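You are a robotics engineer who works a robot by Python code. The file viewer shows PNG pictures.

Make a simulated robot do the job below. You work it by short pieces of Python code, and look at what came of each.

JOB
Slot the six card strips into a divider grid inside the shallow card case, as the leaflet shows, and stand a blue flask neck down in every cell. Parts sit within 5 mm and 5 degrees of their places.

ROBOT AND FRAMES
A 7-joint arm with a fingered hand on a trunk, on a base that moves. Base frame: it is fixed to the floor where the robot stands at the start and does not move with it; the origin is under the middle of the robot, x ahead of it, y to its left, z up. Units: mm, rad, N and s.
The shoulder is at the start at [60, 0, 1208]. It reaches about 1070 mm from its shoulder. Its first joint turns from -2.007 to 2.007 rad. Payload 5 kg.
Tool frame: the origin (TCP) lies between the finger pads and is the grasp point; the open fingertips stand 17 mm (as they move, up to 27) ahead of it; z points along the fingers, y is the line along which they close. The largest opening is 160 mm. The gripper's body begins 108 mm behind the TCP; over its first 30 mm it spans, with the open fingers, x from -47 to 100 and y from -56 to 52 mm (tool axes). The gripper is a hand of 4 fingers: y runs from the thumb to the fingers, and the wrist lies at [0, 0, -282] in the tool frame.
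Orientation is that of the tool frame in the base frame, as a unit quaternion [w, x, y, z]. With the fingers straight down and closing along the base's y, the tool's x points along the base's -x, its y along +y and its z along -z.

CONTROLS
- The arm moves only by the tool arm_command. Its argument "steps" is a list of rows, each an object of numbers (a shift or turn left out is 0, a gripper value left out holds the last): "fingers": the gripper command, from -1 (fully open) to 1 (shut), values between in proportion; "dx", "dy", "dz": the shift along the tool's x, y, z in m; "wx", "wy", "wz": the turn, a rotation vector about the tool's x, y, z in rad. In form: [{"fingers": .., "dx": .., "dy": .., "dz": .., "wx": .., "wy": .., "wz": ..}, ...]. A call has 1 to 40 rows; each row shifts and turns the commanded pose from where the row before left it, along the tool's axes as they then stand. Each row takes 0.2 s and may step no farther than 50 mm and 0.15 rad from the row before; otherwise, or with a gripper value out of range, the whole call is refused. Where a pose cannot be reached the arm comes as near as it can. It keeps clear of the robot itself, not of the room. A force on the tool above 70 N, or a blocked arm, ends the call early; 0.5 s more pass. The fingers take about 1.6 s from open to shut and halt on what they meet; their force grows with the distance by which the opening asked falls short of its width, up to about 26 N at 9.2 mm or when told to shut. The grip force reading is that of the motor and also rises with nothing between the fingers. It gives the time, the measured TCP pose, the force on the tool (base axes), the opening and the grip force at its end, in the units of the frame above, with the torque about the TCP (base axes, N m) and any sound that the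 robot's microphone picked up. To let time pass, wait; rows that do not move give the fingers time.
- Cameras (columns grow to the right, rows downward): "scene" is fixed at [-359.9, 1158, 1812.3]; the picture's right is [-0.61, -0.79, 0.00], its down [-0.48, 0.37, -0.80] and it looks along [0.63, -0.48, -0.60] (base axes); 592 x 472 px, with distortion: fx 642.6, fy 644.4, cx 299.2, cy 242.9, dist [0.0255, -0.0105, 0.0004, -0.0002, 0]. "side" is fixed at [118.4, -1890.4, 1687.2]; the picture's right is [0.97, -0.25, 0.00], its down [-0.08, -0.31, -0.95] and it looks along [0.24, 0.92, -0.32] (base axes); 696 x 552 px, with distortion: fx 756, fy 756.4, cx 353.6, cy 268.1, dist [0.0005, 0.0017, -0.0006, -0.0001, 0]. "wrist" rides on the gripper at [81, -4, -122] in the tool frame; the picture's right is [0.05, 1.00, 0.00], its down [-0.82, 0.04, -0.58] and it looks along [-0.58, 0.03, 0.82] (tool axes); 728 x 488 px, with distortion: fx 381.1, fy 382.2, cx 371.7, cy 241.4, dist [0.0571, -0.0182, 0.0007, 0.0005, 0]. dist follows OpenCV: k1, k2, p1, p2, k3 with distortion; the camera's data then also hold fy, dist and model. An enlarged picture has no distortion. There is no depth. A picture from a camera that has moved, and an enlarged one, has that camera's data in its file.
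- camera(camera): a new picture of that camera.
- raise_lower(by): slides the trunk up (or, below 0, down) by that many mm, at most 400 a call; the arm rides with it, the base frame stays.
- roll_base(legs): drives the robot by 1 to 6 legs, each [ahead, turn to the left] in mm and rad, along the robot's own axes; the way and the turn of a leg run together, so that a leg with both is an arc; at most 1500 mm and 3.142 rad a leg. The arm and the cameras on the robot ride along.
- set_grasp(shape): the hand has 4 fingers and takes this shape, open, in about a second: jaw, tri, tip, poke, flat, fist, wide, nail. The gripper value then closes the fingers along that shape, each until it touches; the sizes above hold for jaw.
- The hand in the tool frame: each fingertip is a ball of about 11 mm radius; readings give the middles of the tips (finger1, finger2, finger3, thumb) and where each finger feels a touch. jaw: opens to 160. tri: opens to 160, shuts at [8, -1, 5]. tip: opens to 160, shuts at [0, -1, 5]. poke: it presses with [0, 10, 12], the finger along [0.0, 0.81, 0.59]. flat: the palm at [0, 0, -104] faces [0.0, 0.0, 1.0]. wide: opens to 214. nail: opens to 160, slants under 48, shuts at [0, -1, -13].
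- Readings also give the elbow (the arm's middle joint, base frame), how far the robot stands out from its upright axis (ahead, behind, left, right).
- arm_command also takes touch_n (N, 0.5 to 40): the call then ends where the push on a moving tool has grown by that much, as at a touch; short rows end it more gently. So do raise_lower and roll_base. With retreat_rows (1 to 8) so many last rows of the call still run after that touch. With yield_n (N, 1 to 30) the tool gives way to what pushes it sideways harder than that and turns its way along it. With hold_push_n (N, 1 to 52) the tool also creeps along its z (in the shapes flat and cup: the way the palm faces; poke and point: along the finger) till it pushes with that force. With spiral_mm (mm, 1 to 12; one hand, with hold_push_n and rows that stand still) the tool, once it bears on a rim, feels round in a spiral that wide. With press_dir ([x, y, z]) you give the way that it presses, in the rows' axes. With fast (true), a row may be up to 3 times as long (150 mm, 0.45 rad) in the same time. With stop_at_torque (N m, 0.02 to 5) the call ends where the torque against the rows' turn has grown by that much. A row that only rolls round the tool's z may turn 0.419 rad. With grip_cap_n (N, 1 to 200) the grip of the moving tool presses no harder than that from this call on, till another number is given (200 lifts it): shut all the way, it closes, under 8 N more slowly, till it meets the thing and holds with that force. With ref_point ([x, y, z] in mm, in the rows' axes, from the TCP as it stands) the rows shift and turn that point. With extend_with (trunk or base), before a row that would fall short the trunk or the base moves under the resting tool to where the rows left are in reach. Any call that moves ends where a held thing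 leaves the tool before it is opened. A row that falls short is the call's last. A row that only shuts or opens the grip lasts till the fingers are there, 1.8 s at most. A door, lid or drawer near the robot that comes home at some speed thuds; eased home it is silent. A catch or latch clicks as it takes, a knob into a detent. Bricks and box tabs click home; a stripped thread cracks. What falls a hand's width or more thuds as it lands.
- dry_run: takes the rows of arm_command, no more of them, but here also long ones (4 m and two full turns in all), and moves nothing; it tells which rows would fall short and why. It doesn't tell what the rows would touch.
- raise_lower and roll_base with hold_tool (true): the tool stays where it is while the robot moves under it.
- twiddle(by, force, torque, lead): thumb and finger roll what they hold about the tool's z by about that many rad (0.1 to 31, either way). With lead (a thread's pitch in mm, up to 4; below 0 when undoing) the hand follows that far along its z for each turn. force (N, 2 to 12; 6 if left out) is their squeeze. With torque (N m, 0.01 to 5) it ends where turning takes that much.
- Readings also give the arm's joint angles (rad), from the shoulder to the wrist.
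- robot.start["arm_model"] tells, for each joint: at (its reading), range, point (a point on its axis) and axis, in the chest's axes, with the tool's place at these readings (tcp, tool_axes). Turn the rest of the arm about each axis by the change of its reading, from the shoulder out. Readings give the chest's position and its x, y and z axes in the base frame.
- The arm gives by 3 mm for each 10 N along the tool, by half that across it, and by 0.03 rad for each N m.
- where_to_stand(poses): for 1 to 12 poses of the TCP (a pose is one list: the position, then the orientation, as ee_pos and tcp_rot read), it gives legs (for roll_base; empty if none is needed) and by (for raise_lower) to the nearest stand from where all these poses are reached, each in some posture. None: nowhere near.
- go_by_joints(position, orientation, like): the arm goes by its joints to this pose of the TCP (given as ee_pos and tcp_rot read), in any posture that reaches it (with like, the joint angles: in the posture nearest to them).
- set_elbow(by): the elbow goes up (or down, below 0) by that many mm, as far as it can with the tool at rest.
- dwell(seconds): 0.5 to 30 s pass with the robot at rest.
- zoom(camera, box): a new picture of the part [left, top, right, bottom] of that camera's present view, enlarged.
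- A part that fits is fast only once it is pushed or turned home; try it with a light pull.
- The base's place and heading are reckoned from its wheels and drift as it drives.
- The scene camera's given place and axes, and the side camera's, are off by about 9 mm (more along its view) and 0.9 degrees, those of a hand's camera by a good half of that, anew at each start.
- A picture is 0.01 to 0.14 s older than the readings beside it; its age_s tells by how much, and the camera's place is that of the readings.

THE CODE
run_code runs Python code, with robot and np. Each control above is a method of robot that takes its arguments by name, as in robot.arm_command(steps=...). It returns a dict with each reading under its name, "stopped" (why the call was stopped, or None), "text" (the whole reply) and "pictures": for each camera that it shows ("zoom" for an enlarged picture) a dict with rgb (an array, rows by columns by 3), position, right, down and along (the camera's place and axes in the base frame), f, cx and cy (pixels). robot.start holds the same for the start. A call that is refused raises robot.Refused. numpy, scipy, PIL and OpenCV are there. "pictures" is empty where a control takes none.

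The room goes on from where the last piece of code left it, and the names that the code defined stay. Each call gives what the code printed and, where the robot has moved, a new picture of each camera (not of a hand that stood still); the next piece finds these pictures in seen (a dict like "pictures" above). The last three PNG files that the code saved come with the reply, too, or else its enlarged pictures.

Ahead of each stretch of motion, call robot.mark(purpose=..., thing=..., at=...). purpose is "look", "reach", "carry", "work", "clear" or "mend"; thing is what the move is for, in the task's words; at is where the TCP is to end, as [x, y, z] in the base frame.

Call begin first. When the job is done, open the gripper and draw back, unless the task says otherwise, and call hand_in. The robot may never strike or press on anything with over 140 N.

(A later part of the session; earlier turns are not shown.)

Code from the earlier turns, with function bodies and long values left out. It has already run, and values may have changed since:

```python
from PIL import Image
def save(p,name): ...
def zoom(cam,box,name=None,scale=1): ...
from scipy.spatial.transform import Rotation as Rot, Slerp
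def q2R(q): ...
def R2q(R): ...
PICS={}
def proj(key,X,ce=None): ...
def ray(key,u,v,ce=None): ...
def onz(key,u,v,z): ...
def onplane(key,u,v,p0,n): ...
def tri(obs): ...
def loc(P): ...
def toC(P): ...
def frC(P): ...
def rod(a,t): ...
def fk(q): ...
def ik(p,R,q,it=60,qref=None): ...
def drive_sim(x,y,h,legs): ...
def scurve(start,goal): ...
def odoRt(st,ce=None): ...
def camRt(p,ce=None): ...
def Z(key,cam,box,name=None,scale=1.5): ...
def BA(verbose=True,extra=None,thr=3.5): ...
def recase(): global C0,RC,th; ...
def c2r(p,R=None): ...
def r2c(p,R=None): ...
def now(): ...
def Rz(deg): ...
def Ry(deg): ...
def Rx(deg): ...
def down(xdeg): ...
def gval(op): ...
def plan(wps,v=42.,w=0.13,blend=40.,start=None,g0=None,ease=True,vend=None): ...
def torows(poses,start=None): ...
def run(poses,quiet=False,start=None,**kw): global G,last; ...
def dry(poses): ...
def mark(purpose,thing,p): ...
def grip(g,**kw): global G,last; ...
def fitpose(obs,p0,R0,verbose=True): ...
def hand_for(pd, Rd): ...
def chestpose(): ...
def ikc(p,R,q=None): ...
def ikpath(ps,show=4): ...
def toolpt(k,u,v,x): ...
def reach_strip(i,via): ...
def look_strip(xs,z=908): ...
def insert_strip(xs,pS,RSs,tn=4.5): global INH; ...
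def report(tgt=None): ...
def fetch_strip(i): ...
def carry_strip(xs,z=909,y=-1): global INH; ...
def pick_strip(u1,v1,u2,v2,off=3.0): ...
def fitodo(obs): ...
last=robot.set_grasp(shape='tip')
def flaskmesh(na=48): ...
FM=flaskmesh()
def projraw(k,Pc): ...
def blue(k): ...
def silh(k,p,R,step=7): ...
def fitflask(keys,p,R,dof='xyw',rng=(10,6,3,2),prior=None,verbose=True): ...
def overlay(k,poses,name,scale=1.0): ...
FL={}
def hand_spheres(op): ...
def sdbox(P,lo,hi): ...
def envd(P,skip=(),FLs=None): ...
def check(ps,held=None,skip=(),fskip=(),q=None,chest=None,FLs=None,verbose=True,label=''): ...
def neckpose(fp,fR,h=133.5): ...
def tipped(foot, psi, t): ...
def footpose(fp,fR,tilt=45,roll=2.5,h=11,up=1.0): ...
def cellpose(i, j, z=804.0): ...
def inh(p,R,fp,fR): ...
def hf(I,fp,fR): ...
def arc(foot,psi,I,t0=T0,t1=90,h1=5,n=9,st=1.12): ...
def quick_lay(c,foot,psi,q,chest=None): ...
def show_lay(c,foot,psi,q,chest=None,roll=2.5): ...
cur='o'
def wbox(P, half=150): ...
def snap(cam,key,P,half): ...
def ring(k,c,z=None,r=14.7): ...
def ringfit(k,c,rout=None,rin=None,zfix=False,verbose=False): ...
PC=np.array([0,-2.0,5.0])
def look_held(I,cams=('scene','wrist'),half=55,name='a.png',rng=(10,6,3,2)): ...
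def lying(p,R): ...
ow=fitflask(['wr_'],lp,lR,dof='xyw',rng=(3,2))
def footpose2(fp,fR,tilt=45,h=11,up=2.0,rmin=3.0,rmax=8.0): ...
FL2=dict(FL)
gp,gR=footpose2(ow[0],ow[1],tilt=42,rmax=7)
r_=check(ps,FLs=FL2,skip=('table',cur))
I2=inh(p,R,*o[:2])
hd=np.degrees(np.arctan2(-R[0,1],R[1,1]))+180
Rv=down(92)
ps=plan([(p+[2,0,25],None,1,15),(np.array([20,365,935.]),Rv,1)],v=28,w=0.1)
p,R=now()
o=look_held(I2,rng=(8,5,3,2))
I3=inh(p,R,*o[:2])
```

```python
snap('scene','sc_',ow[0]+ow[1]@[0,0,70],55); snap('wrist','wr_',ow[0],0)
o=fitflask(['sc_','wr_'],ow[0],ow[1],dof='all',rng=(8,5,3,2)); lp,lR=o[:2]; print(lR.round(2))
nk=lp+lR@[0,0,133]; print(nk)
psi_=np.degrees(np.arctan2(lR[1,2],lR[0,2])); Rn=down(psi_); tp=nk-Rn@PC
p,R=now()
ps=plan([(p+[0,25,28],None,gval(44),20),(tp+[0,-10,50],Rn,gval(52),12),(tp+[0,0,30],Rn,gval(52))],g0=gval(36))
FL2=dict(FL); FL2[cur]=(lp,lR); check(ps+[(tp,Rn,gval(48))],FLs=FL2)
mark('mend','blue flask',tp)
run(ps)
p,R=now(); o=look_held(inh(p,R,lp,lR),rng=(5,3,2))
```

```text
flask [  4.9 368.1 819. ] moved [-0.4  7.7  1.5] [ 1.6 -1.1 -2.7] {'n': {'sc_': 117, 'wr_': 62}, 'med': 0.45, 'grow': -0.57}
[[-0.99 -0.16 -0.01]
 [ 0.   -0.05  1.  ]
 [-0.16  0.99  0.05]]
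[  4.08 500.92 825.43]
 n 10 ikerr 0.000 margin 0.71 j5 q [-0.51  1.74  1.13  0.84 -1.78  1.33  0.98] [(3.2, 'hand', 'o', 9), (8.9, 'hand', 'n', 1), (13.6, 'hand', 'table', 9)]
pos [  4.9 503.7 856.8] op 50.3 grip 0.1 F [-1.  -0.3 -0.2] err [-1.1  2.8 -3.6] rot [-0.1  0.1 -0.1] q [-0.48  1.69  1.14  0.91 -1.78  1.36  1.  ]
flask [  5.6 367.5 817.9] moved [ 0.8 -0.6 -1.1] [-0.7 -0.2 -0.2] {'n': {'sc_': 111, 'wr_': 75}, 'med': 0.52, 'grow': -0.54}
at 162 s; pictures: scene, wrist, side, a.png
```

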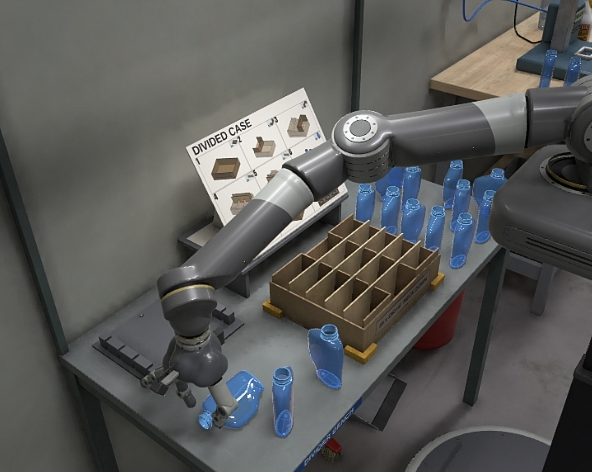

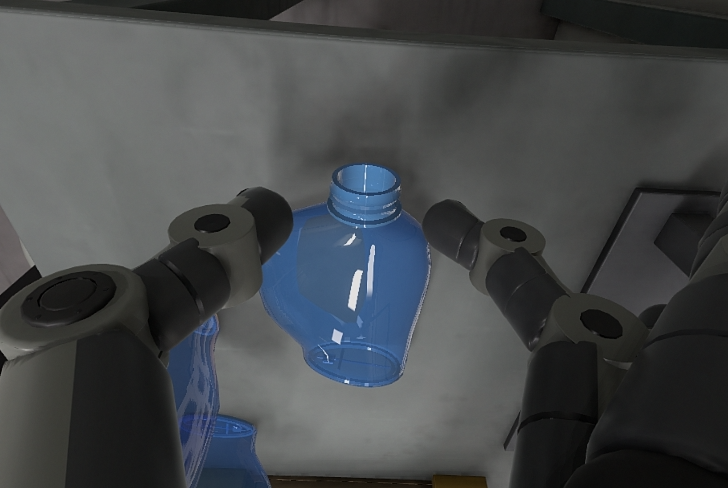

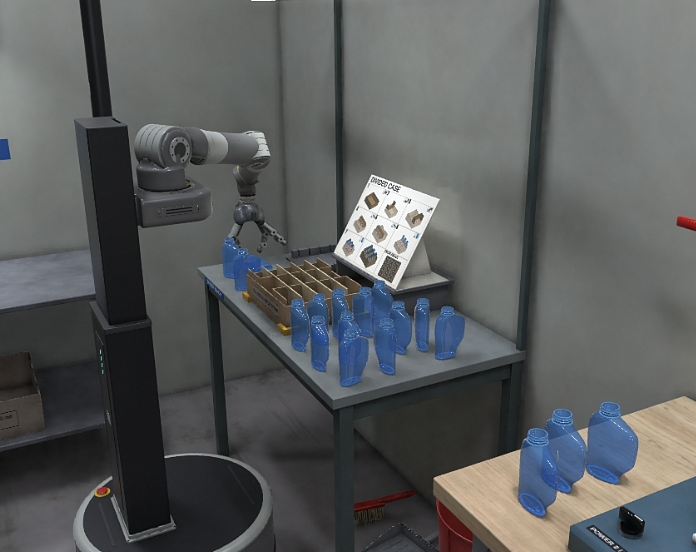

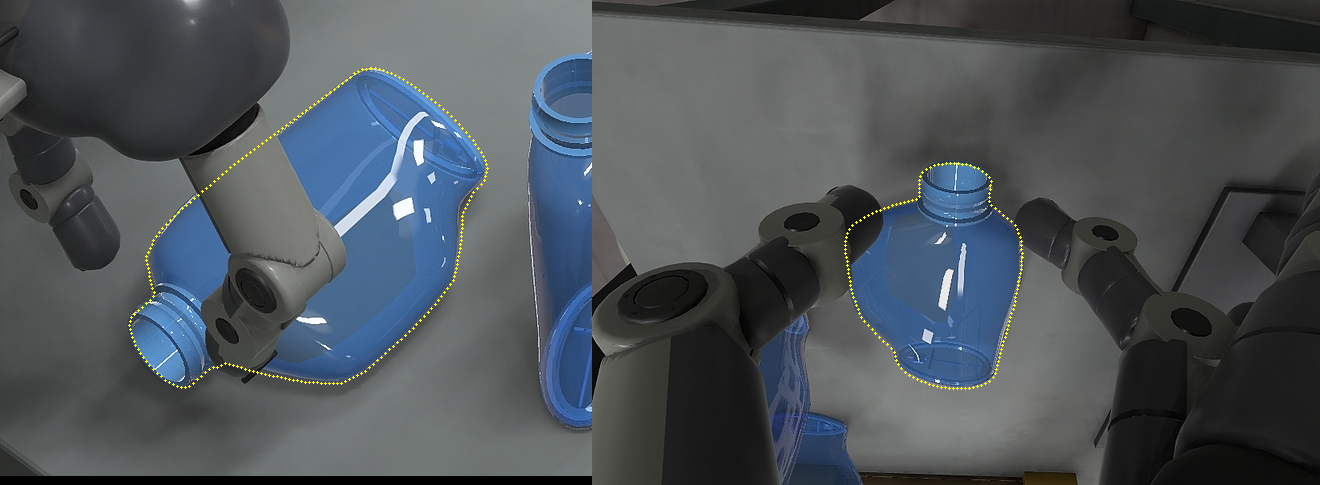

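```python
lp,lR=o[:2]; nk=lp+lR@[0,0,132.5]; print(nk); tp=nk-Rn@PC+[0,0,-0.5]
run(plan([(tp+[0,0,15],Rn,gval(48),6),(tp,Rn,gval(45))],v=14),touch_n=3)
grip(1,grip_cap_n=2); print(last['fingertips'])
p,R=now(); c0=p+R@PC; a=np.array([np.cos(np.radians(psi_)),np.sin(np.radians(psi_)),0]); ax=np.cross([0,0,1],a)
ps=[]
for f in (0.04,0.12,0.24,0.38,0.52,0.66,0.78,0.88,0.96,1.0):
    t=np.radians(90*f); c=c0-a*128*(1-np.cos(t))+[0,0,(933.5-c0[2]+8)*np.sin(t)]; Rh=rod(ax,-np.radians(30*f))@R; ps.append((c-Rh@PC,Rh,1.0))
check([(a_,b_,gval(32)) for a_,b_,g in ps],skip=(cur,))
run(ps)
p,R=now(); c=p+R@PC
snap('scene','sc_',c-[0,0,60],55); snap('side','si_',c-[0,0,60],58)
Image.fromarray(PICS['sc_']['rgb']).save('a.png'); Image.fromarray(PICS['si_']['rgb']).save('b.png')
```

```text
[  5.41 499.91 822.75]
pos [  6.9 500.8 828. ] op 45.8 grip 0.0 F [ 0.   0.2 -0.2] err [-0.5  0.8  0.8] rot [-0.1  0.1 -0.1] q [-0.5   1.74  1.12  0.86 -1.77  1.32  0.98]
pos [  7.  500.6 828.3] op 27.8 grip 1.5 F [-0.3 -0.2  0. ] q [-0.5   1.74  1.12  0.86 -1.77  1.32  0.98] touch: [None, [0.3, 15.2, 7.3], None, [-0.4, -16.0, 4.4]]
[[29.9, 117.7, -9.3], [-0.3, 23.7, 7.3], [-29.7, 118.9, -10.1], [0.5, -27.7, 4.2]]
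 n 10 ikerr 0.000 margin 0.74 j4 q [ 0.32  1.63  1.23  1.82 -1.92  0.85  1.3 ] [(18.9, 'hand', 'table', 0)]
pos [  8.5 369.2 947.1] op 27.3 grip 2.2 F [ 0.8 -0.3 -0.1] err [ 0.8 -1.   1.3] rot [-0.2 -0.5 -0.1] q [ 0.33  1.65  1.24  1.83 -1.95  0.87  1.3 ] touch: [None, [1.8, 14.5, 6.9], None, [2.2, -16.2, 4.3]]
at 168 s; pictures: scene, wrist, side, a.png, b.png
```

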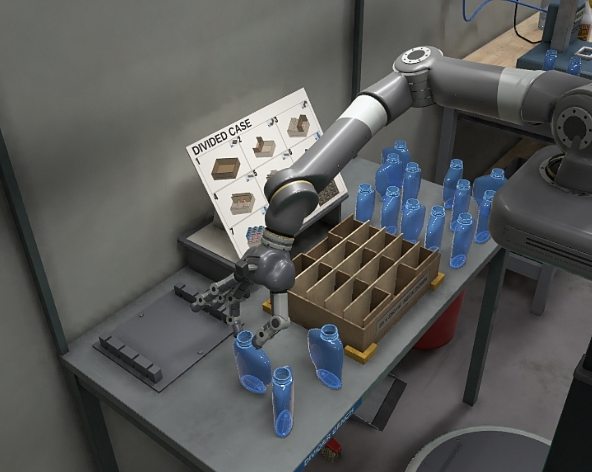

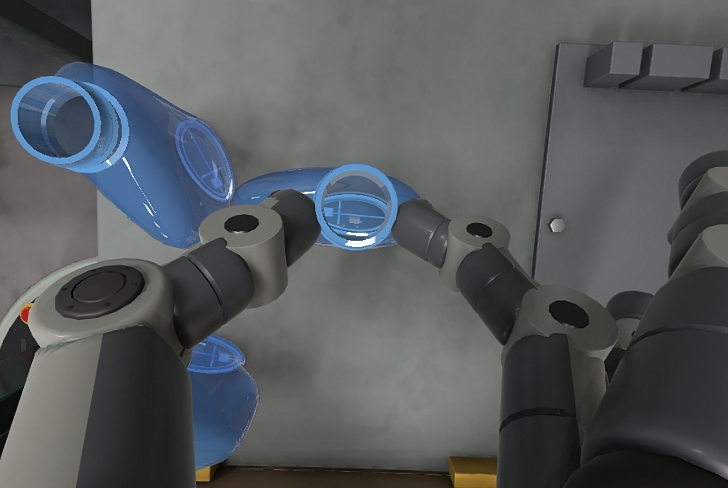

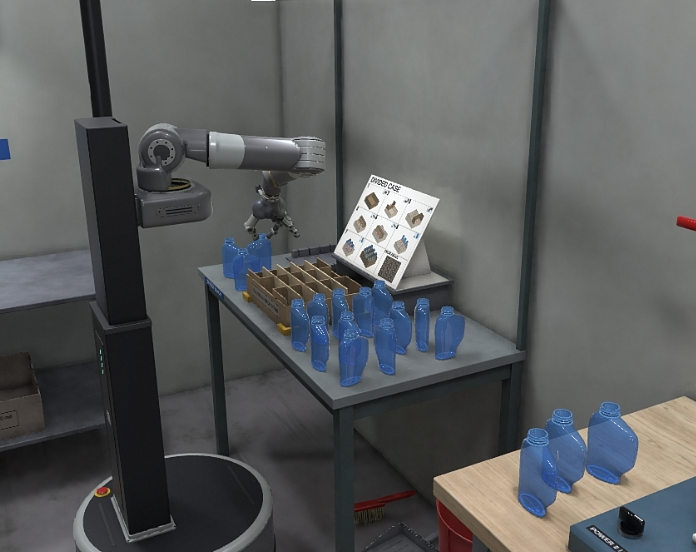

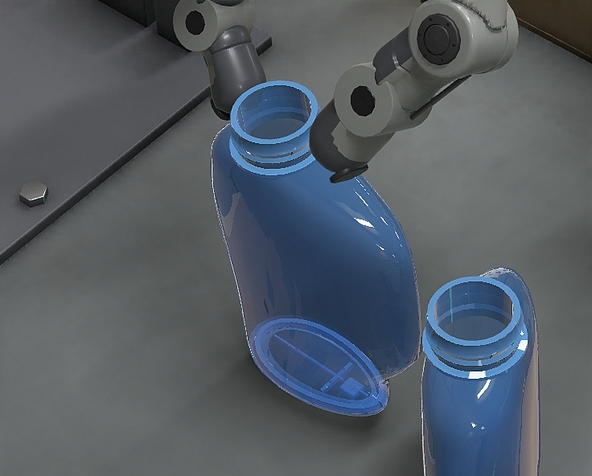

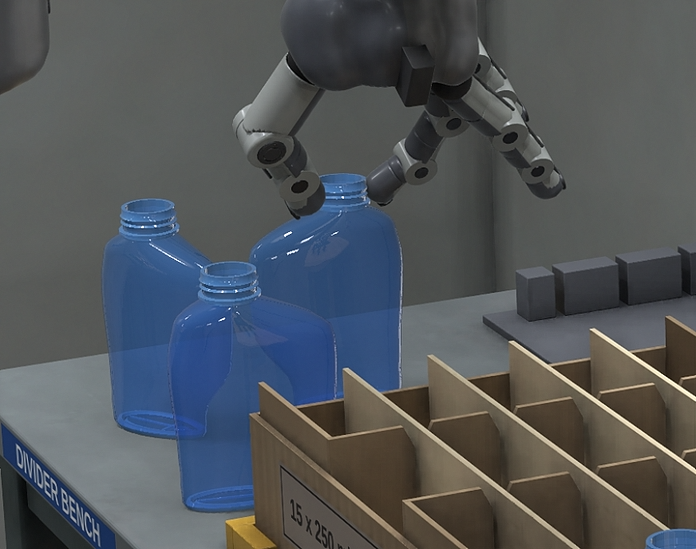

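```python
snap('wrist','wr_',c,0)
for t0 in (0,10):
    fR=Rz(psi_+90)@Rx(t0); fp=c-fR@[0,0,132.5]
    o=fitflask(['sc_','si_','wr_'],fp,fR,dof='all',rng=(12,8,5,3,2)); print(o[1].round(3),o[0]+o[1]@[0,0,132.5],c)
overlay('sc_',[o[:2]],'a.png')
```

```text
flask [  2.6 370.3 808.8] moved [-4.  -1.3 -1.4] [-3.5  1.9 -2.4] {'n': {'sc_': 85, 'si_': 49, 'wr_': 33}, 'med': 0.48, 'grow': -0.58}
[[-1.   -0.04  0.04]
 [ 0.04 -1.    0.06]
 [ 0.03  0.06  1.  ]] [  7.15 378.2  941.02] [  6.56 371.64 942.75]
flask [  2.5 370.1 808.8] moved [-4.2 21.5 -3.4] [ 6.5  1.8 -2.7] {'n': {'sc_': 85, 'si_': 50, 'wr_': 33}, 'med': 0.43, 'grow': -0.56}
[[-1.   -0.04  0.04]
 [ 0.04 -1.    0.06]
 [ 0.03  0.06  1.  ]] [  7.24 378.23 941.  ] [  6.56 371.64 942.75]
at 168 s; pictures: a.png
```

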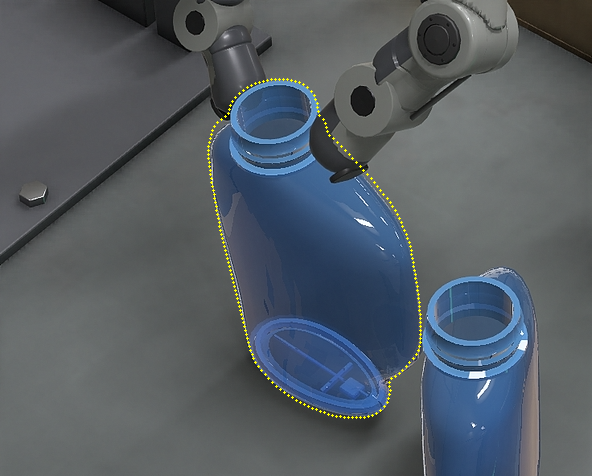

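```python
p,R=now(); fp,fR=o[:2]; c=p+R@PC
Q=rod([1,0,0],np.radians(3.4))@rod([0,1,0],np.radians(-2.0)); R1=Q@R; c1=c+[0,0,-8.2]
run(plan([(c1-R1@PC,R1,None)],v=6,w=0.04),touch_n=2)
fp1=c1+Q@(fp-c); fR1=Rz(np.degrees(np.arctan2(fR[1,0],fR[0,0]))); fp1[2]=800.1; print(fp1)
def neckposeK(fp,fR,h=133.5):
    R=down(np.degrees(np.arctan2(-fR[1,0],-fR[0,0]))); return fp+fR@[0,0,h]-R@PC,R
np_,nR=neckposeK(fp1,fR1)
grip(gval(48))
p,R=now()
ps=plan([(p+[0,0,26],None,gval(50),15),(np_+[0,0,34],nR,gval(50))])
FL[cur]=(fp1,fR1); check(ps+[(np_,nR,gval(46))])
mark('reach','blue flask',np_)
run(ps)
def findneck(fp,fR,name=None):
    snap('wrist','w',fp,0); c0=ring('w',fp+[0,0,140],z=1,r=14.4)[0]; c=ringfit('w',c0,rin=13.4,zfix=True); c3=ringfit('w',c0,rin=13.4)
    print('neck',c[0].round(1),'off',(c[0]-fp)[:2].round(1),c[2:],'free z',c3[0].round(1))
    return np.r_[c[0][:2],800.1]
fw=findneck(fp1,fR1)
snap('scene','sc_',fp1+[0,0,70],55); snap('side','si_',fp1+[0,0,70],58); o=fitflask(['sc_','si_'],fp1,fR1,rng=(6,3,2))
```

```text
pos [  7.3 367.9 938. ] op 27.3 grip 2.0 F [-0.4 -0.   0. ] err [-1.1 -1.  -0.8] rot [-0.   0.3  0.2] q [ 0.37  1.68  1.22  1.86 -2.02  0.8   1.33] touch: [None, [2.0, 14.1, 6.9], None, [1.2, -15.9, 4.7]]
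[  7.15 378.1  800.1 ]
pos [  7.2 367.7 937.8] op 47.6 grip 0.0 F [ 0.   0.5 -0.2] q [ 0.37  1.68  1.22  1.86 -2.01  0.8   1.33]
 n 17 ikerr 0.000 margin 0.31 j7 q [-0.03  1.66  1.35  1.51 -2.13  1.61  2.7 ] [(4.1, 'hand', 'o', 16)]
pos [  8.5 378.1 971.7] op 49.1 grip 0.0 F [ 0.3 -0.5 -0.2] err [ 1.4  2.  -0.9] rot [-0.1  0.  -0.1] q [-0.02  1.62  1.38  1.53 -2.1   1.65  2.68]
neck [  3.9 382.9 940.1] off [-3.2  4.8] (0.32, 72) free z [  4.8 382.8 941.6]
flask [  6.9 378.3 800.1] moved [-0.3  0.3  0. ] [0.  0.  0.6] {'n': {'sc_': 101, 'si_': 51}, 'med': 0.52, 'grow': -0.66}
at 174 s; pictures: scene, wrist, side, 214_zoom.png, 215_zoom.png, 216_zoom.png
```

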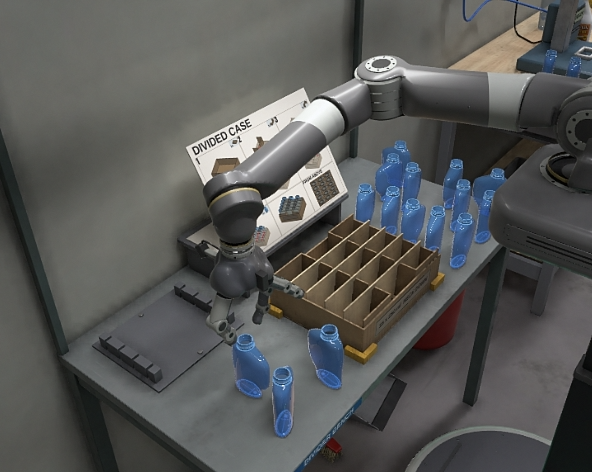

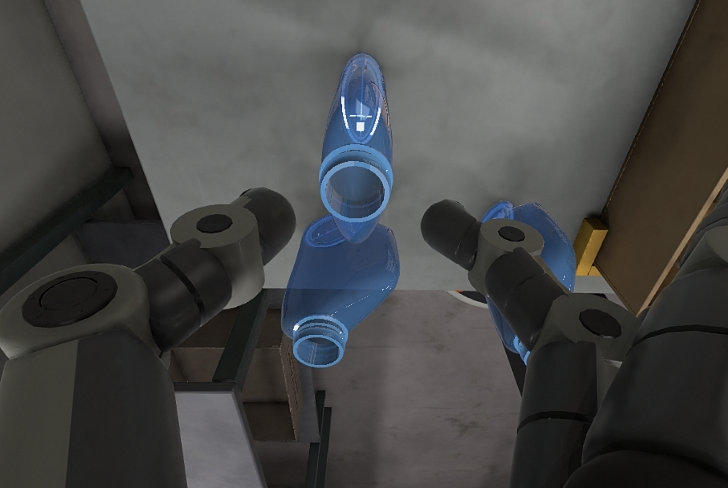

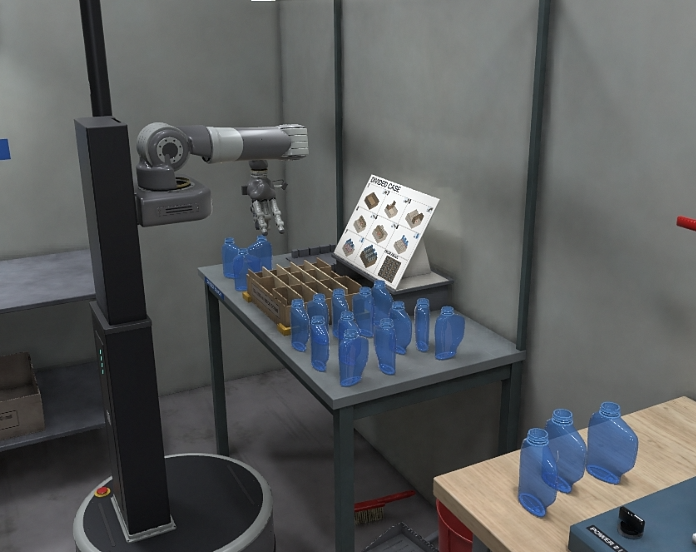

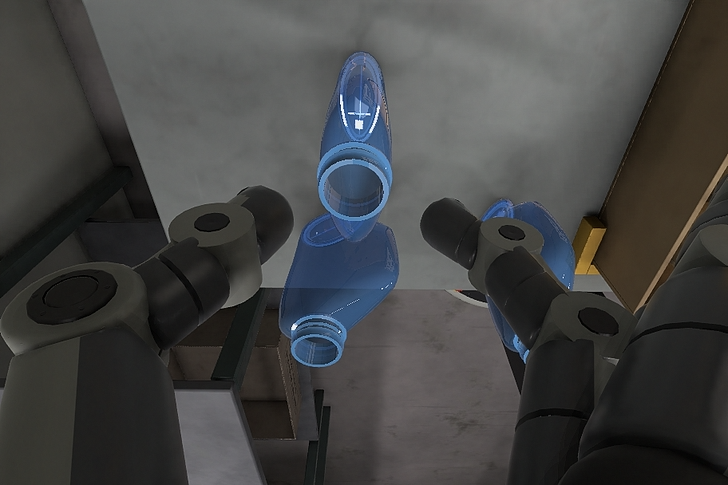

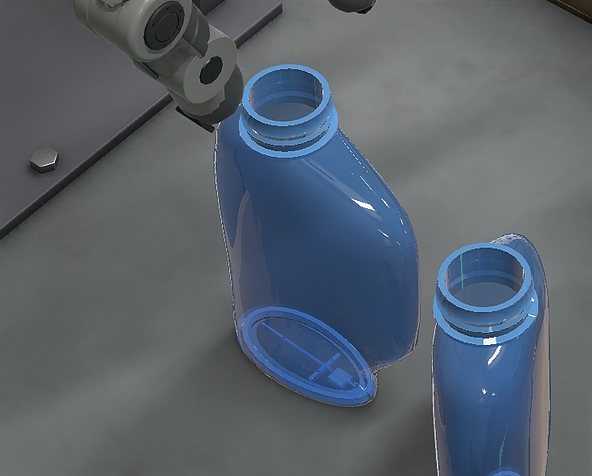

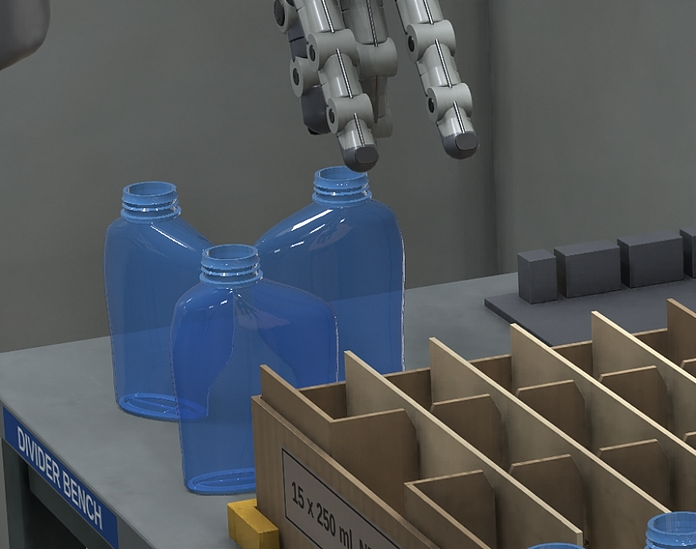

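```python
print(now())
```

```text
(array([  8.52, 378.06, 971.7 ]), array([[ 1.  , -0.04, -0.  ],
       [-0.04, -1.  , -0.  ],
       [-0.  ,  0.  , -1.  ]]))
at 174 s; pictures: none, as the robot has not moved
```

```python
print(FM.shape)
V=np.unique(FM.reshape(-1,3).round(2),axis=0)
for z in np.unique(V[:,2]): 
    v=V[V[:,2]==z]; print(z,len(v),v[:,0].min(),v[:,0].max(),v[:,1].min(),v[:,1].max())
Z('sc0','scene',[0,0,592,472],'s.png',1.6)
```

```text
(18, 48, 3)
0.0 48 -32.3 32.0 -16.0 16.0
2.5 48 -33.7 33.3 -17.2 17.2
10.0 48 -34.0 34.0 -17.5 17.5
20.0 48 -34.4 37.4 -18.0 18.0
32.5 48 -35.0 47.2 -19.2 19.2
45.0 48 -35.8 54.7 -20.2 20.2
57.0 48 -36.4 56.6 -20.6 20.6
69.0 48 -36.8 57.4 -20.7 20.7
94.0 48 -36.5 57.2 -20.4 20.4
103.0 48 -35.7 54.4 -20.0 20.0
109.5 48 -34.5 46.8 -19.4 19.4
116.5 48 -31.3 34.8 -18.3 18.3
121.5 48 -24.0 23.0 -16.8 16.8
123.5 48 -16.0 16.0 -16.0 16.0
124.0 48 -18.0 18.0 -18.0 18.0
126.0 48 -18.0 18.0 -18.0 18.0
126.5 48 -16.0 16.0 -16.0 16.0
140.0 48 -16.0 16.0 -16.0 16.0
at 174 s; pictures: s.png
```

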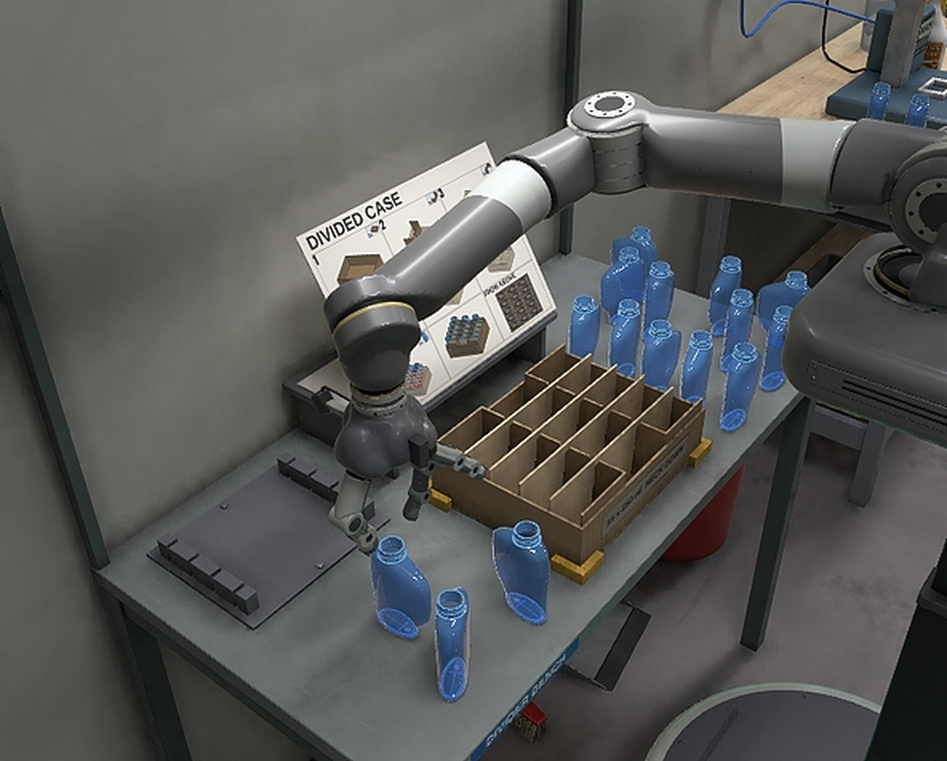

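```python
FV=FM.reshape(-1,3)
def tippedK(foot,psi,t):
    R=Rz(psi+180)@Ry(-t); low=(FV@R.T)[:,2].min(); e=R@[-33.5,0,1]
    return np.array([foot[0]-e[0],foot[1]-e[1],800-low]),R
TK=30
def arcK(foot,psi,I,t0=TK,t1=90,h1=0,n=9,st=1.08):
    out=[]; a=np.array([np.cos(np.radians(psi)),np.sin(np.radians(psi)),0])
    hp,hR=hf(I,*tippedK(foot,psi,t0)); c0=hp+hR@PC
    for f in np.linspace(0,1,n+1)[1:]:
        f=0.5*f+0.5*(1-np.cos(f*np.pi))/2
        hp,hR=hf(I,*tippedK(foot,psi,t0+(t1-t0)*f)); c=hp+hR@PC; c=c+a*((c-c0)@a)*(st-1)
        R=hf(I,*tippedK(foot,psi,t0+(h1-t0)*f))[1]; out.append((c-R@PC,R,1.0))
    return out,a*((c-c0)@a)*(1-1/st)
fp,fR=FL['o']; print(fp,fR.round(2),fw)
pn,Rn=neckposeK(fp,fR); I=inh(pn,Rn,fp,fR)
pg=neckposeK(fw,fR)[0]+Rn@[3,0.5,0]; print(pn,pg,I)
for foot in [(15,345),(20,340),(25,330)]:
    psi=90
    p1,R1=hf(I,*tippedK(foot,psi,TK))
    P1=plan([(pg+[0,0,14],Rn,1.0,12),(p1+[0,0,12],R1,1.0,12),(p1+[0,0,1],R1,1.0)],start=(pg,Rn),g0=1.0,v=30)
    q=check(P1,held=I+(32,),skip=('o',),label='carry')[0]
    A,sh=arcK(foot,psi,I); q=check([(p,R,gval(32)) for p,R,g in A],skip=('o',),q=q,label='arc')[0]
    pe,Re,_=A[-1]; S=plan([(pe+Re@[-123.5,0,-7],Re,gval(46))],start=(pe,Re),g0=gval(46),v=15); q=check(S,skip=('o',),q=q,label='slide')[0]
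    print(p1.round(0),pe.round(0),S[-1][0].round(0),sh)
```

```text
[  7.15 378.1  800.1 ] [[-1.   -0.04  0.  ]
 [ 0.04 -1.    0.  ]
 [ 0.    0.    1.  ]] [  3.93 382.86 800.1 ]
[  7.07 376.1  938.6 ] [  6.82 380.24 938.6 ] (array([ -0. ,  -2. , 138.5]), array([[-1., -0.,  0.],
       [-0.,  1.,  0.],
       [ 0.,  0., -1.]]))
carry n 16 ikerr 0.000 margin 0.33 j7 q [-0.59  1.57  0.94  0.8  -1.9   2.    0.65] [(1.0, 'flask', 'table', 15), (23.6, 'flask', 'n', 2)]
arc n 9 ikerr 0.000 margin 0.76 j4 q [-0.43  1.76  1.22  0.92 -1.91  1.4   0.98] [(21.1, 'hand', 'rack', 8)]
slide n 11 ikerr 0.000 margin 0.86 j5 q [-0.07  1.68  1.15  1.41 -2.    1.34  1.14] [(11.5, 'hand', 'n', 9), (19.2, 'hand', 'rack', 2)]
[ 17. 385. 936.] [ 17. 485. 842.] [ 17. 362. 849.] [0.   7.62 0.  ]
carry n 16 ikerr 0.000 margin 0.33 j7 q [-0.58  1.57  0.93  0.81 -1.9   2.    0.65] [(1.0, 'flask', 'table', 15), (24.2, 'flask', 'n', 2)]
arc n 9 ikerr 0.000 margin 0.76 j4 q [-0.42  1.76  1.22  0.92 -1.91  1.39  0.97] [(19.8, 'hand', 'rack', 8)]
slide n 11 ikerr 0.000 margin 0.87 j5 q [-0.06  1.68  1.15  1.41 -2.    1.34  1.13] [(15.1, 'hand', 'rack', 2), (16.2, 'hand', 'n', 8)]
[ 22. 380. 936.] [ 22. 480. 842.] [ 22. 357. 849.] [0.   7.62 0.  ]
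carry n 16 ikerr 0.000 margin 0.33 j7 q [-0.55  1.56  0.94  0.85 -1.9   1.99  0.66] [(1.0, 'flask', 'table', 15), (24.8, 'flask', 'n', 2)]
arc n 9 ikerr 0.000 margin 0.80 j4 q [-0.39  1.76  1.22  0.95 -1.92  1.39  0.97] [(12.5, 'hand', 'rack', 8)]
slide n 11 ikerr 0.000 margin 0.86 j5 q [-0.04  1.68  1.15  1.42 -2.    1.34  1.12] [(10.8, 'hand', 'rack', 1), (21.3, 'hand', 'n', 7)]
[ 27. 370. 936.] [ 27. 470. 842.] [ 27. 347. 849.] [0.   7.62 0.  ]
at 174 s; pictures: none, as the robot has not moved
```

```python
foot=(20,340); psi=90
mark('reach','blue flask',pg)
run(plan([(pg,Rn,gval(45))],v=16))
grip(1.0,grip_cap_n=7)
pn_,Rn_=now()
p1,R1=hf(I,*tippedK(foot,psi,TK))
mark('carry','blue flask',p1)
run(plan([(pg+[0,0,14],Rn,1.0,12),(p1+[0,0,14],R1,1.0,12),(p1+[0,0,3],R1,1.0)],v=30),grip_cap_n=7)
o=look_held(I,half=55)
print(tippedK(foot,psi,TK)[0], np.degrees(Rot.from_matrix(o[1]@tippedK(foot,psi,TK)[1].T).as_rotvec()).round(1))
```

```text
pos [  6.4 379.5 940.3] op 46.3 grip 0.1 F [-0.5  0.3  0.5] err [-0.4 -0.7  1.7] rot [-0.1  0.   0.1] q [-0.04  1.66  1.36  1.5  -2.13  1.62  2.69]
pos [  6.6 379.6 940.7] op 29.6 grip 7.1 F [ 1.2 -0.2  0.2] q [-0.03  1.66  1.36  1.5  -2.13  1.62  2.69] touch: [None, [-0.5, 15.2, 6.9], None, [0.4, -16.7, 3.7]]
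pos [ 21.7 379.2 938.5] op 29.6 grip 6.9 F [ 0.5 -0.2 -0.4] err [-0.3 -0.5 -0.6] rot [ 0.2 -0.1  0.4] q [-0.57  1.55  0.93  0.84 -1.89  1.98  0.67] touch: [None, [0.3, 15.0, 5.8], None, [0.0, -16.6, 4.1]]
flask [ 22.3 313.2 815.6] moved [ 1.8  2.7 -2.7] [ 2.  -0.7  1.1] {'n': {'sc_': 86, 'wr_': 36}, 'med': 0.47, 'grow': -0.09}
[ 20.   310.49 816.15] [ 2.3 -0.8  1.5]
at 180 s; pictures: scene, wrist, side, a.png
```

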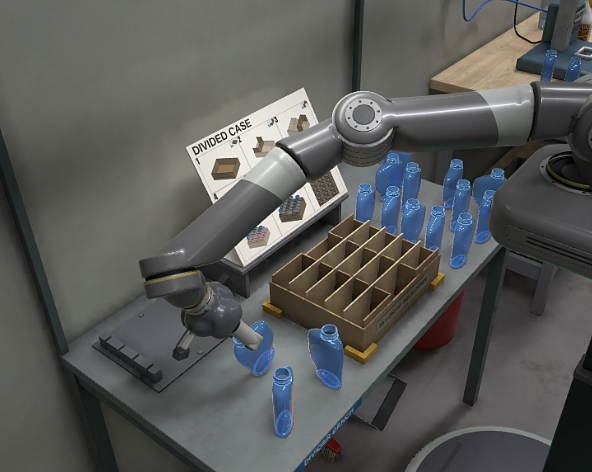

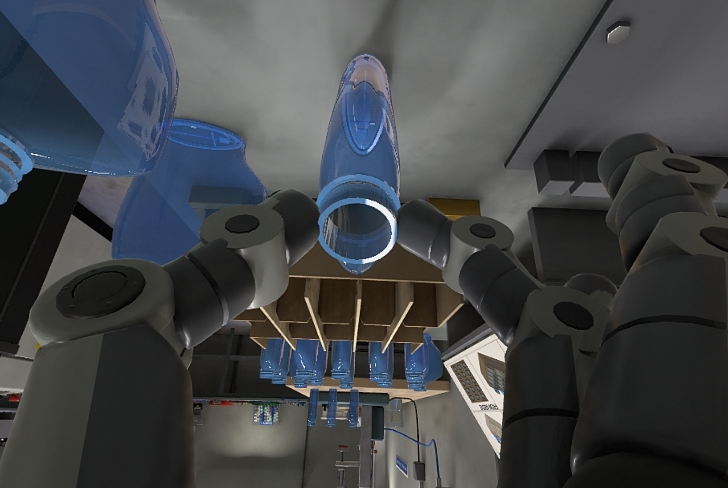

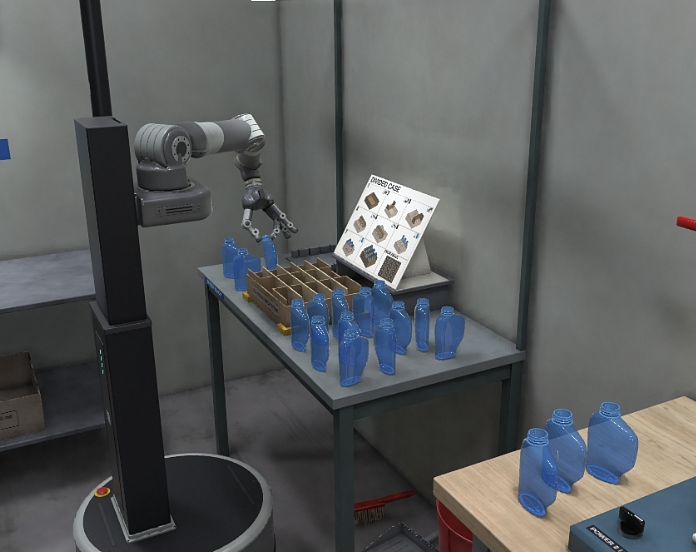

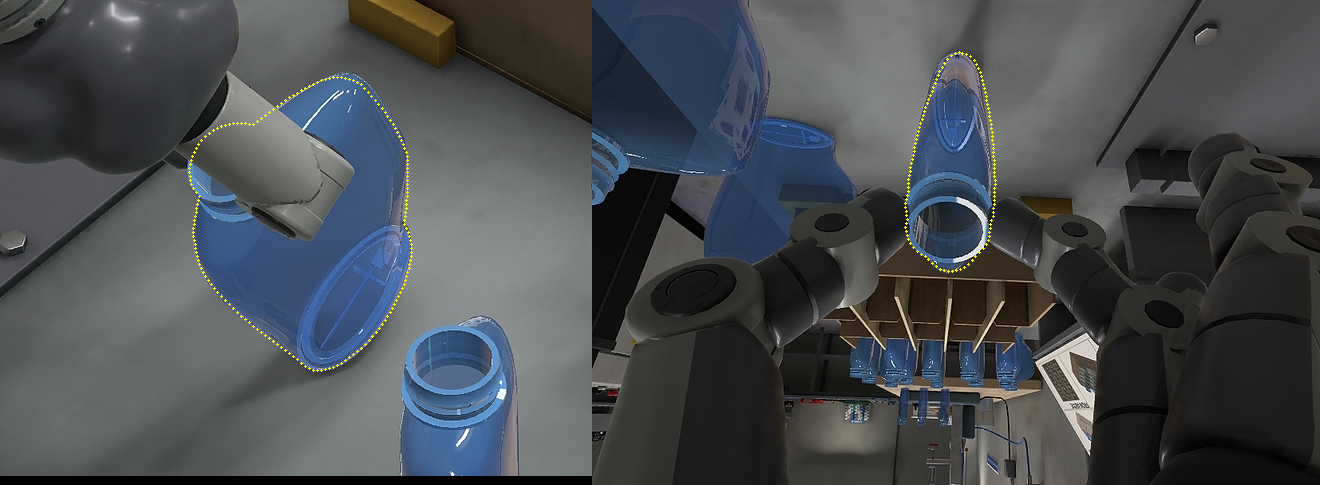

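```python
A,sh=arcK(foot,psi,I)
mark('work','blue flask',A[-1][0])
run(A,grip_cap_n=4)
fpL,fRL=tippedK(foot,psi,90); fpL=fpL+sh
def look_at(fp,fR,cams=('scene','wrist'),half=55,name='a.png',rng=(10,6,3,2)):
    return look_held(inh(*now(),fp,fR),cams=cams,half=half,name=name,rng=rng)
o=look_at(fpL,fRL)
p,R=now(); print('pinch in flask frame',((p+R@PC-o[0])@o[1]).round(1))
```

```text
pos [ 22.9 479.6 841. ] op 27.0 grip 4.5 F [ 0.1 -0.3  0.4] err [ 0.9 -0.6 -0.8] rot [-0.1  0.1 -0.2] q [-0.41  1.76  1.23  0.94 -1.92  1.4   0.98] touch: [None, [0.0, 14.9, 3.9], None, [0.0, -16.5, 3.3]]
flask [ 21.7 341.1 836.5] moved [ 1.7 -5.5 -0.3] [1.2 4.9 0.6] {'n': {'sc_': 72, 'wr_': 53}, 'med': 0.41, 'grow': -0.68}
pinch in flask frame [ -3.4   1.  138.4]
at 182 s; pictures: scene, wrist, side, a.png
```

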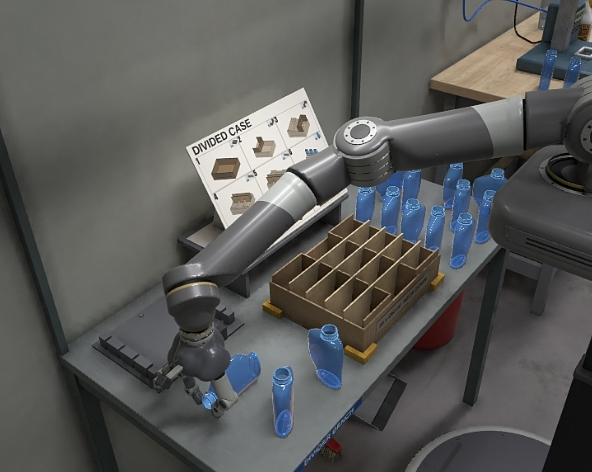

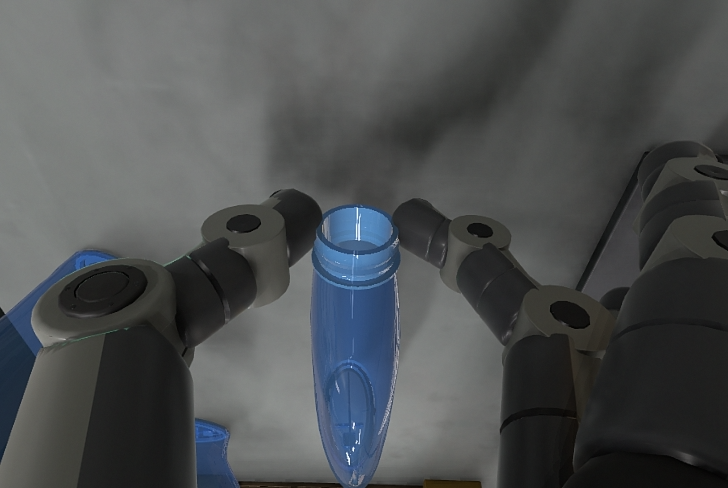

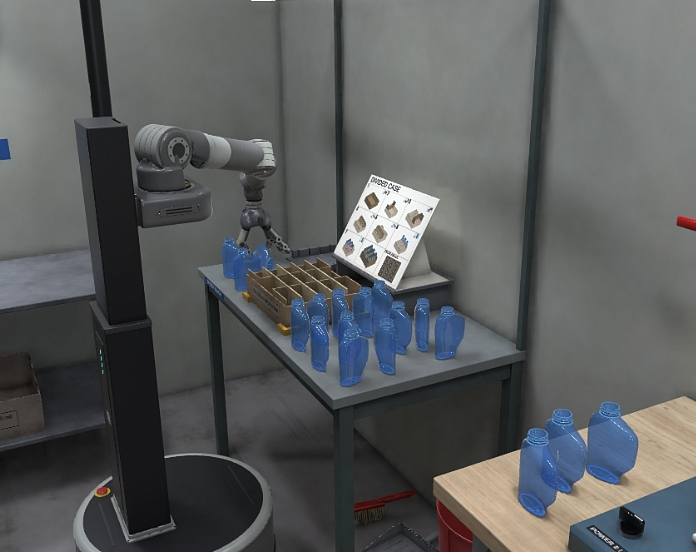

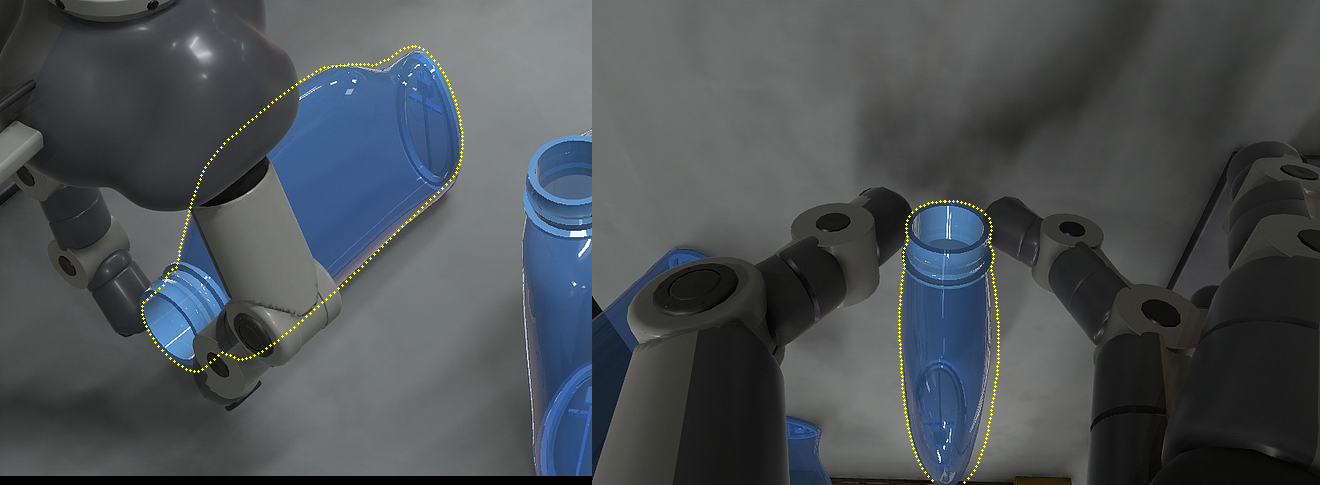

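```python
p,R=now(); Rs=down(90)
fpL,fRL=o[0],o[1]
def axp(h,b=0): return fpL+fRL@[b,0,h]-Rs@PC
print(axp(138),axp(10,7))
mark('reach','blue flask',axp(10,7))
S=[(axp(136,-2),Rs,gval(37)),(axp(128,-1),Rs,gval(40)),(axp(117,0),Rs,gval(43)),(axp(106,1),Rs,gval(46)),(axp(98,2),Rs,gval(46))]
run(S)
o2=look_at(fpL,fRL)
p,R=now(); print('pinch in flask frame',((p+R@PC-o2[0])@o2[1]).round(1))
```

```text
[ 22.25 479.1  844.43] [ 24.15 351.   848.66]
pos [ 22.4 439.2 845.7] op 45.0 grip 0.0 F [ 0.2 -0.   0.2] err [-0.4  0.2  0.1] rot [ 0.3  0.  -0.2] q [-0.28  1.72  1.19  1.13 -1.93  1.37  1.05]
flask [ 53.  322.2 822.3] moved [ 31.4 -18.9 -14.2] [  0.9 -19.2   9.5] {'n': {'sc_': 32, 'wr_': 17}, 'med': 0.78, 'grow': 0.0}
pinch in flask frame [ 19.9  -6.3 121.1]
at 184 s; pictures: scene, wrist, side, a.png
```

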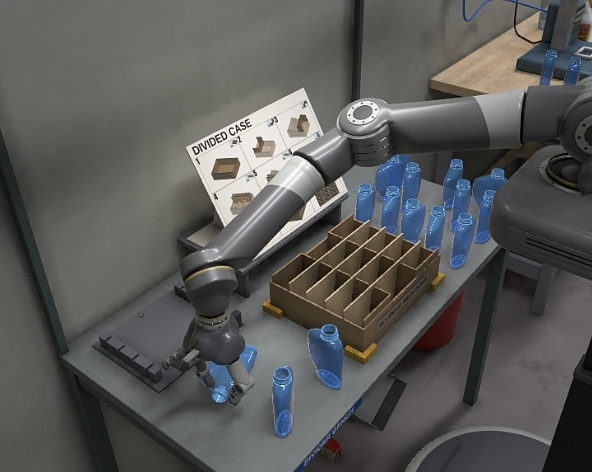

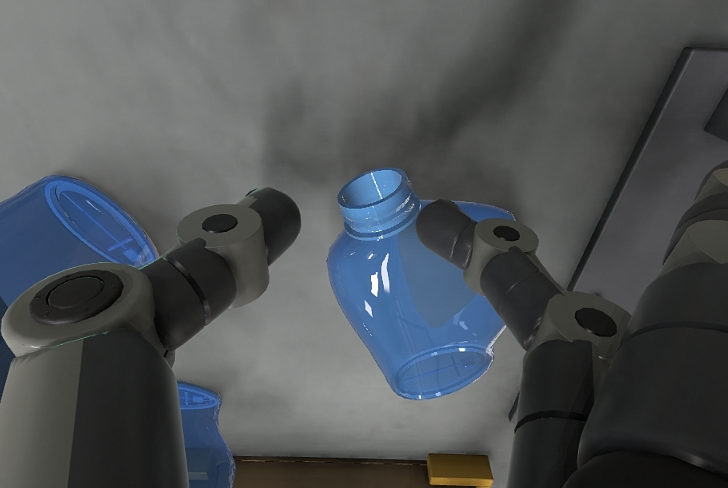

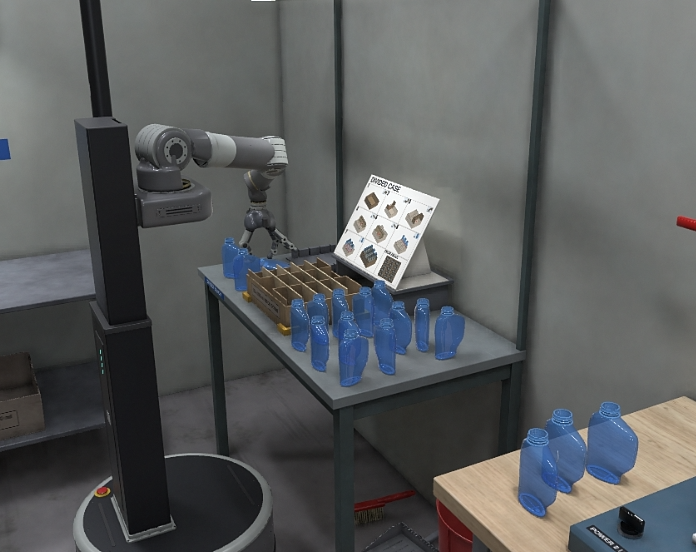

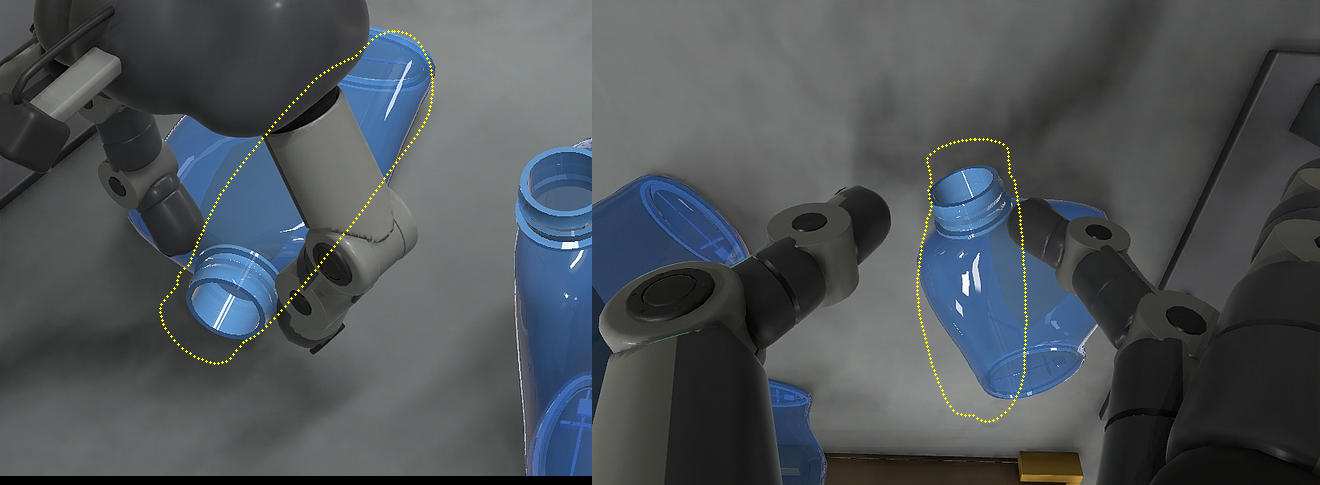

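```python
for ps_ in (100,):
    # lying flat: neck heading ps_, bulge toward +x side
    a=np.array([np.cos(np.radians(ps_)),np.sin(np.radians(ps_)),0]); b=np.array([a[1],-a[0],0]); R0=np.c_[b,np.cross(a,b),a]
    nk=onz('wr_',np.array([378/728*PICS['wr_']['rgb'].shape[1],186/488*PICS['wr_']['rgb'].shape[0]]),821) if False else None
print({k:last[k] for k in last if 'tip' in k or 'finger' in k})
print([k for k in last])
```

```text
{'fingertips': [[29.6, 120.8, -10.8], [-0.5, 33.3, 6.7], [-30.2, 123.9, -13.9], [0.4, -35.3, 3.6]]}
['stopped', 'text', 'time', 'ee_pos', 'tcp_rot', 'force', 'moment', 'opening', 'grip_force', 'shape', 'fingertips', 'joint angles', 'elbow', "joints allow a turn about the tool's z of", 'trunk travel left (down, up)', 'robot x, y, heading', 'stands out', 'chest position', 'chest axes', 'pictures']
at 184 s; pictures: none, as the robot has not moved
```

```python
print(PICS['wr_']['rgb'].shape, PICS['wr_']['scale'])
s=PICS['wr_']['scale']*PICS['wr_']['rgb'].shape[1]/728
nk=onz('wr_',372*s,186*s,821); ft=onz('wr_',441*s,370*s,821); print(nk,ft,np.linalg.norm(nk-ft))
a=(nk-ft)/np.linalg.norm(nk-ft); b=np.array([a[1],-a[0],0]); R0=np.c_[b,np.cross(a,b),a]
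oL=look_at(nk-140*a,R0,rng=(12,8,5,3,2))
print(oL[1].round(2))
p,R=now(); print('neck pt',(oL[0]+oL[1]@[0,0,133]).round(1),'tips',[(p+R@np.array(t)).round(1) for t in last['fingertips']])
```

```text
(485, 728, 3) 1.5
[426.39 773.67 821.  ] [502.35 665.99 821.  ] 131.78213985609517
fitflask: too few 0
[[ 0.82  0.   -0.58]
 [ 0.58  0.    0.82]
 [-0.   -1.   -0.  ]]
neck pt [430.4 768.  821. ] tips [array([143.3, 468.3, 856.5]), array([ 55.7, 438.6, 839. ]), array([146.2, 408.5, 859.4]), array([-12.9, 439.8, 842.1])]
at 184 s; pictures: a.png
```

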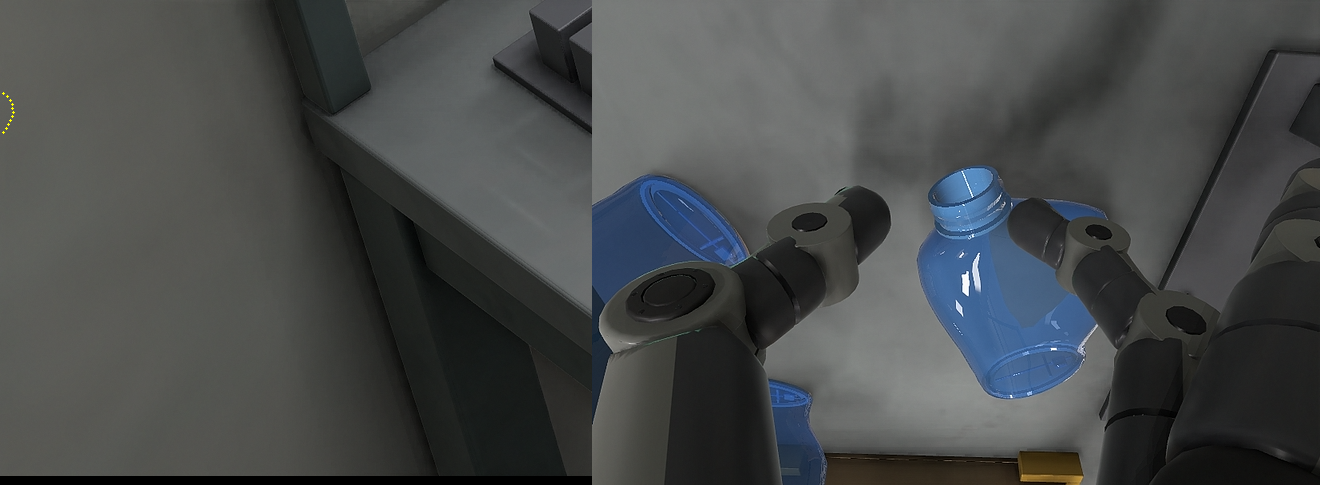

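```python
nk=toC(nk); ft=toC(ft); print(nk,ft)
a=(nk-ft)/np.linalg.norm(nk-ft); b=np.array([a[1],-a[0],0]); R0=np.c_[b,np.cross(a,b),a]
oL=look_at(nk-140*a,R0,rng=(12,8,5,3,2))
print(oL[1].round(2))
p,R=now(); print('neck pt',(oL[0]+oL[1]@[0,0,133]).round(1))
```

```text
[ 27.31 445.04 821.  ] [ 76.09 322.62 821.  ]
flask [ 79.1 315.6 815.6] moved [-0.1  0.6 -5.4] [-2.7 13.7  0.4] {'n': {'sc_': 50, 'wr_': 71}, 'med': 0.37, 'grow': -0.02}
[[ 0.9  -0.24 -0.37]
 [ 0.37 -0.05  0.93]
 [-0.24 -0.97  0.05]]
neck pt [ 29.7 439.  821.6]
at 184 s; pictures: a.png
```

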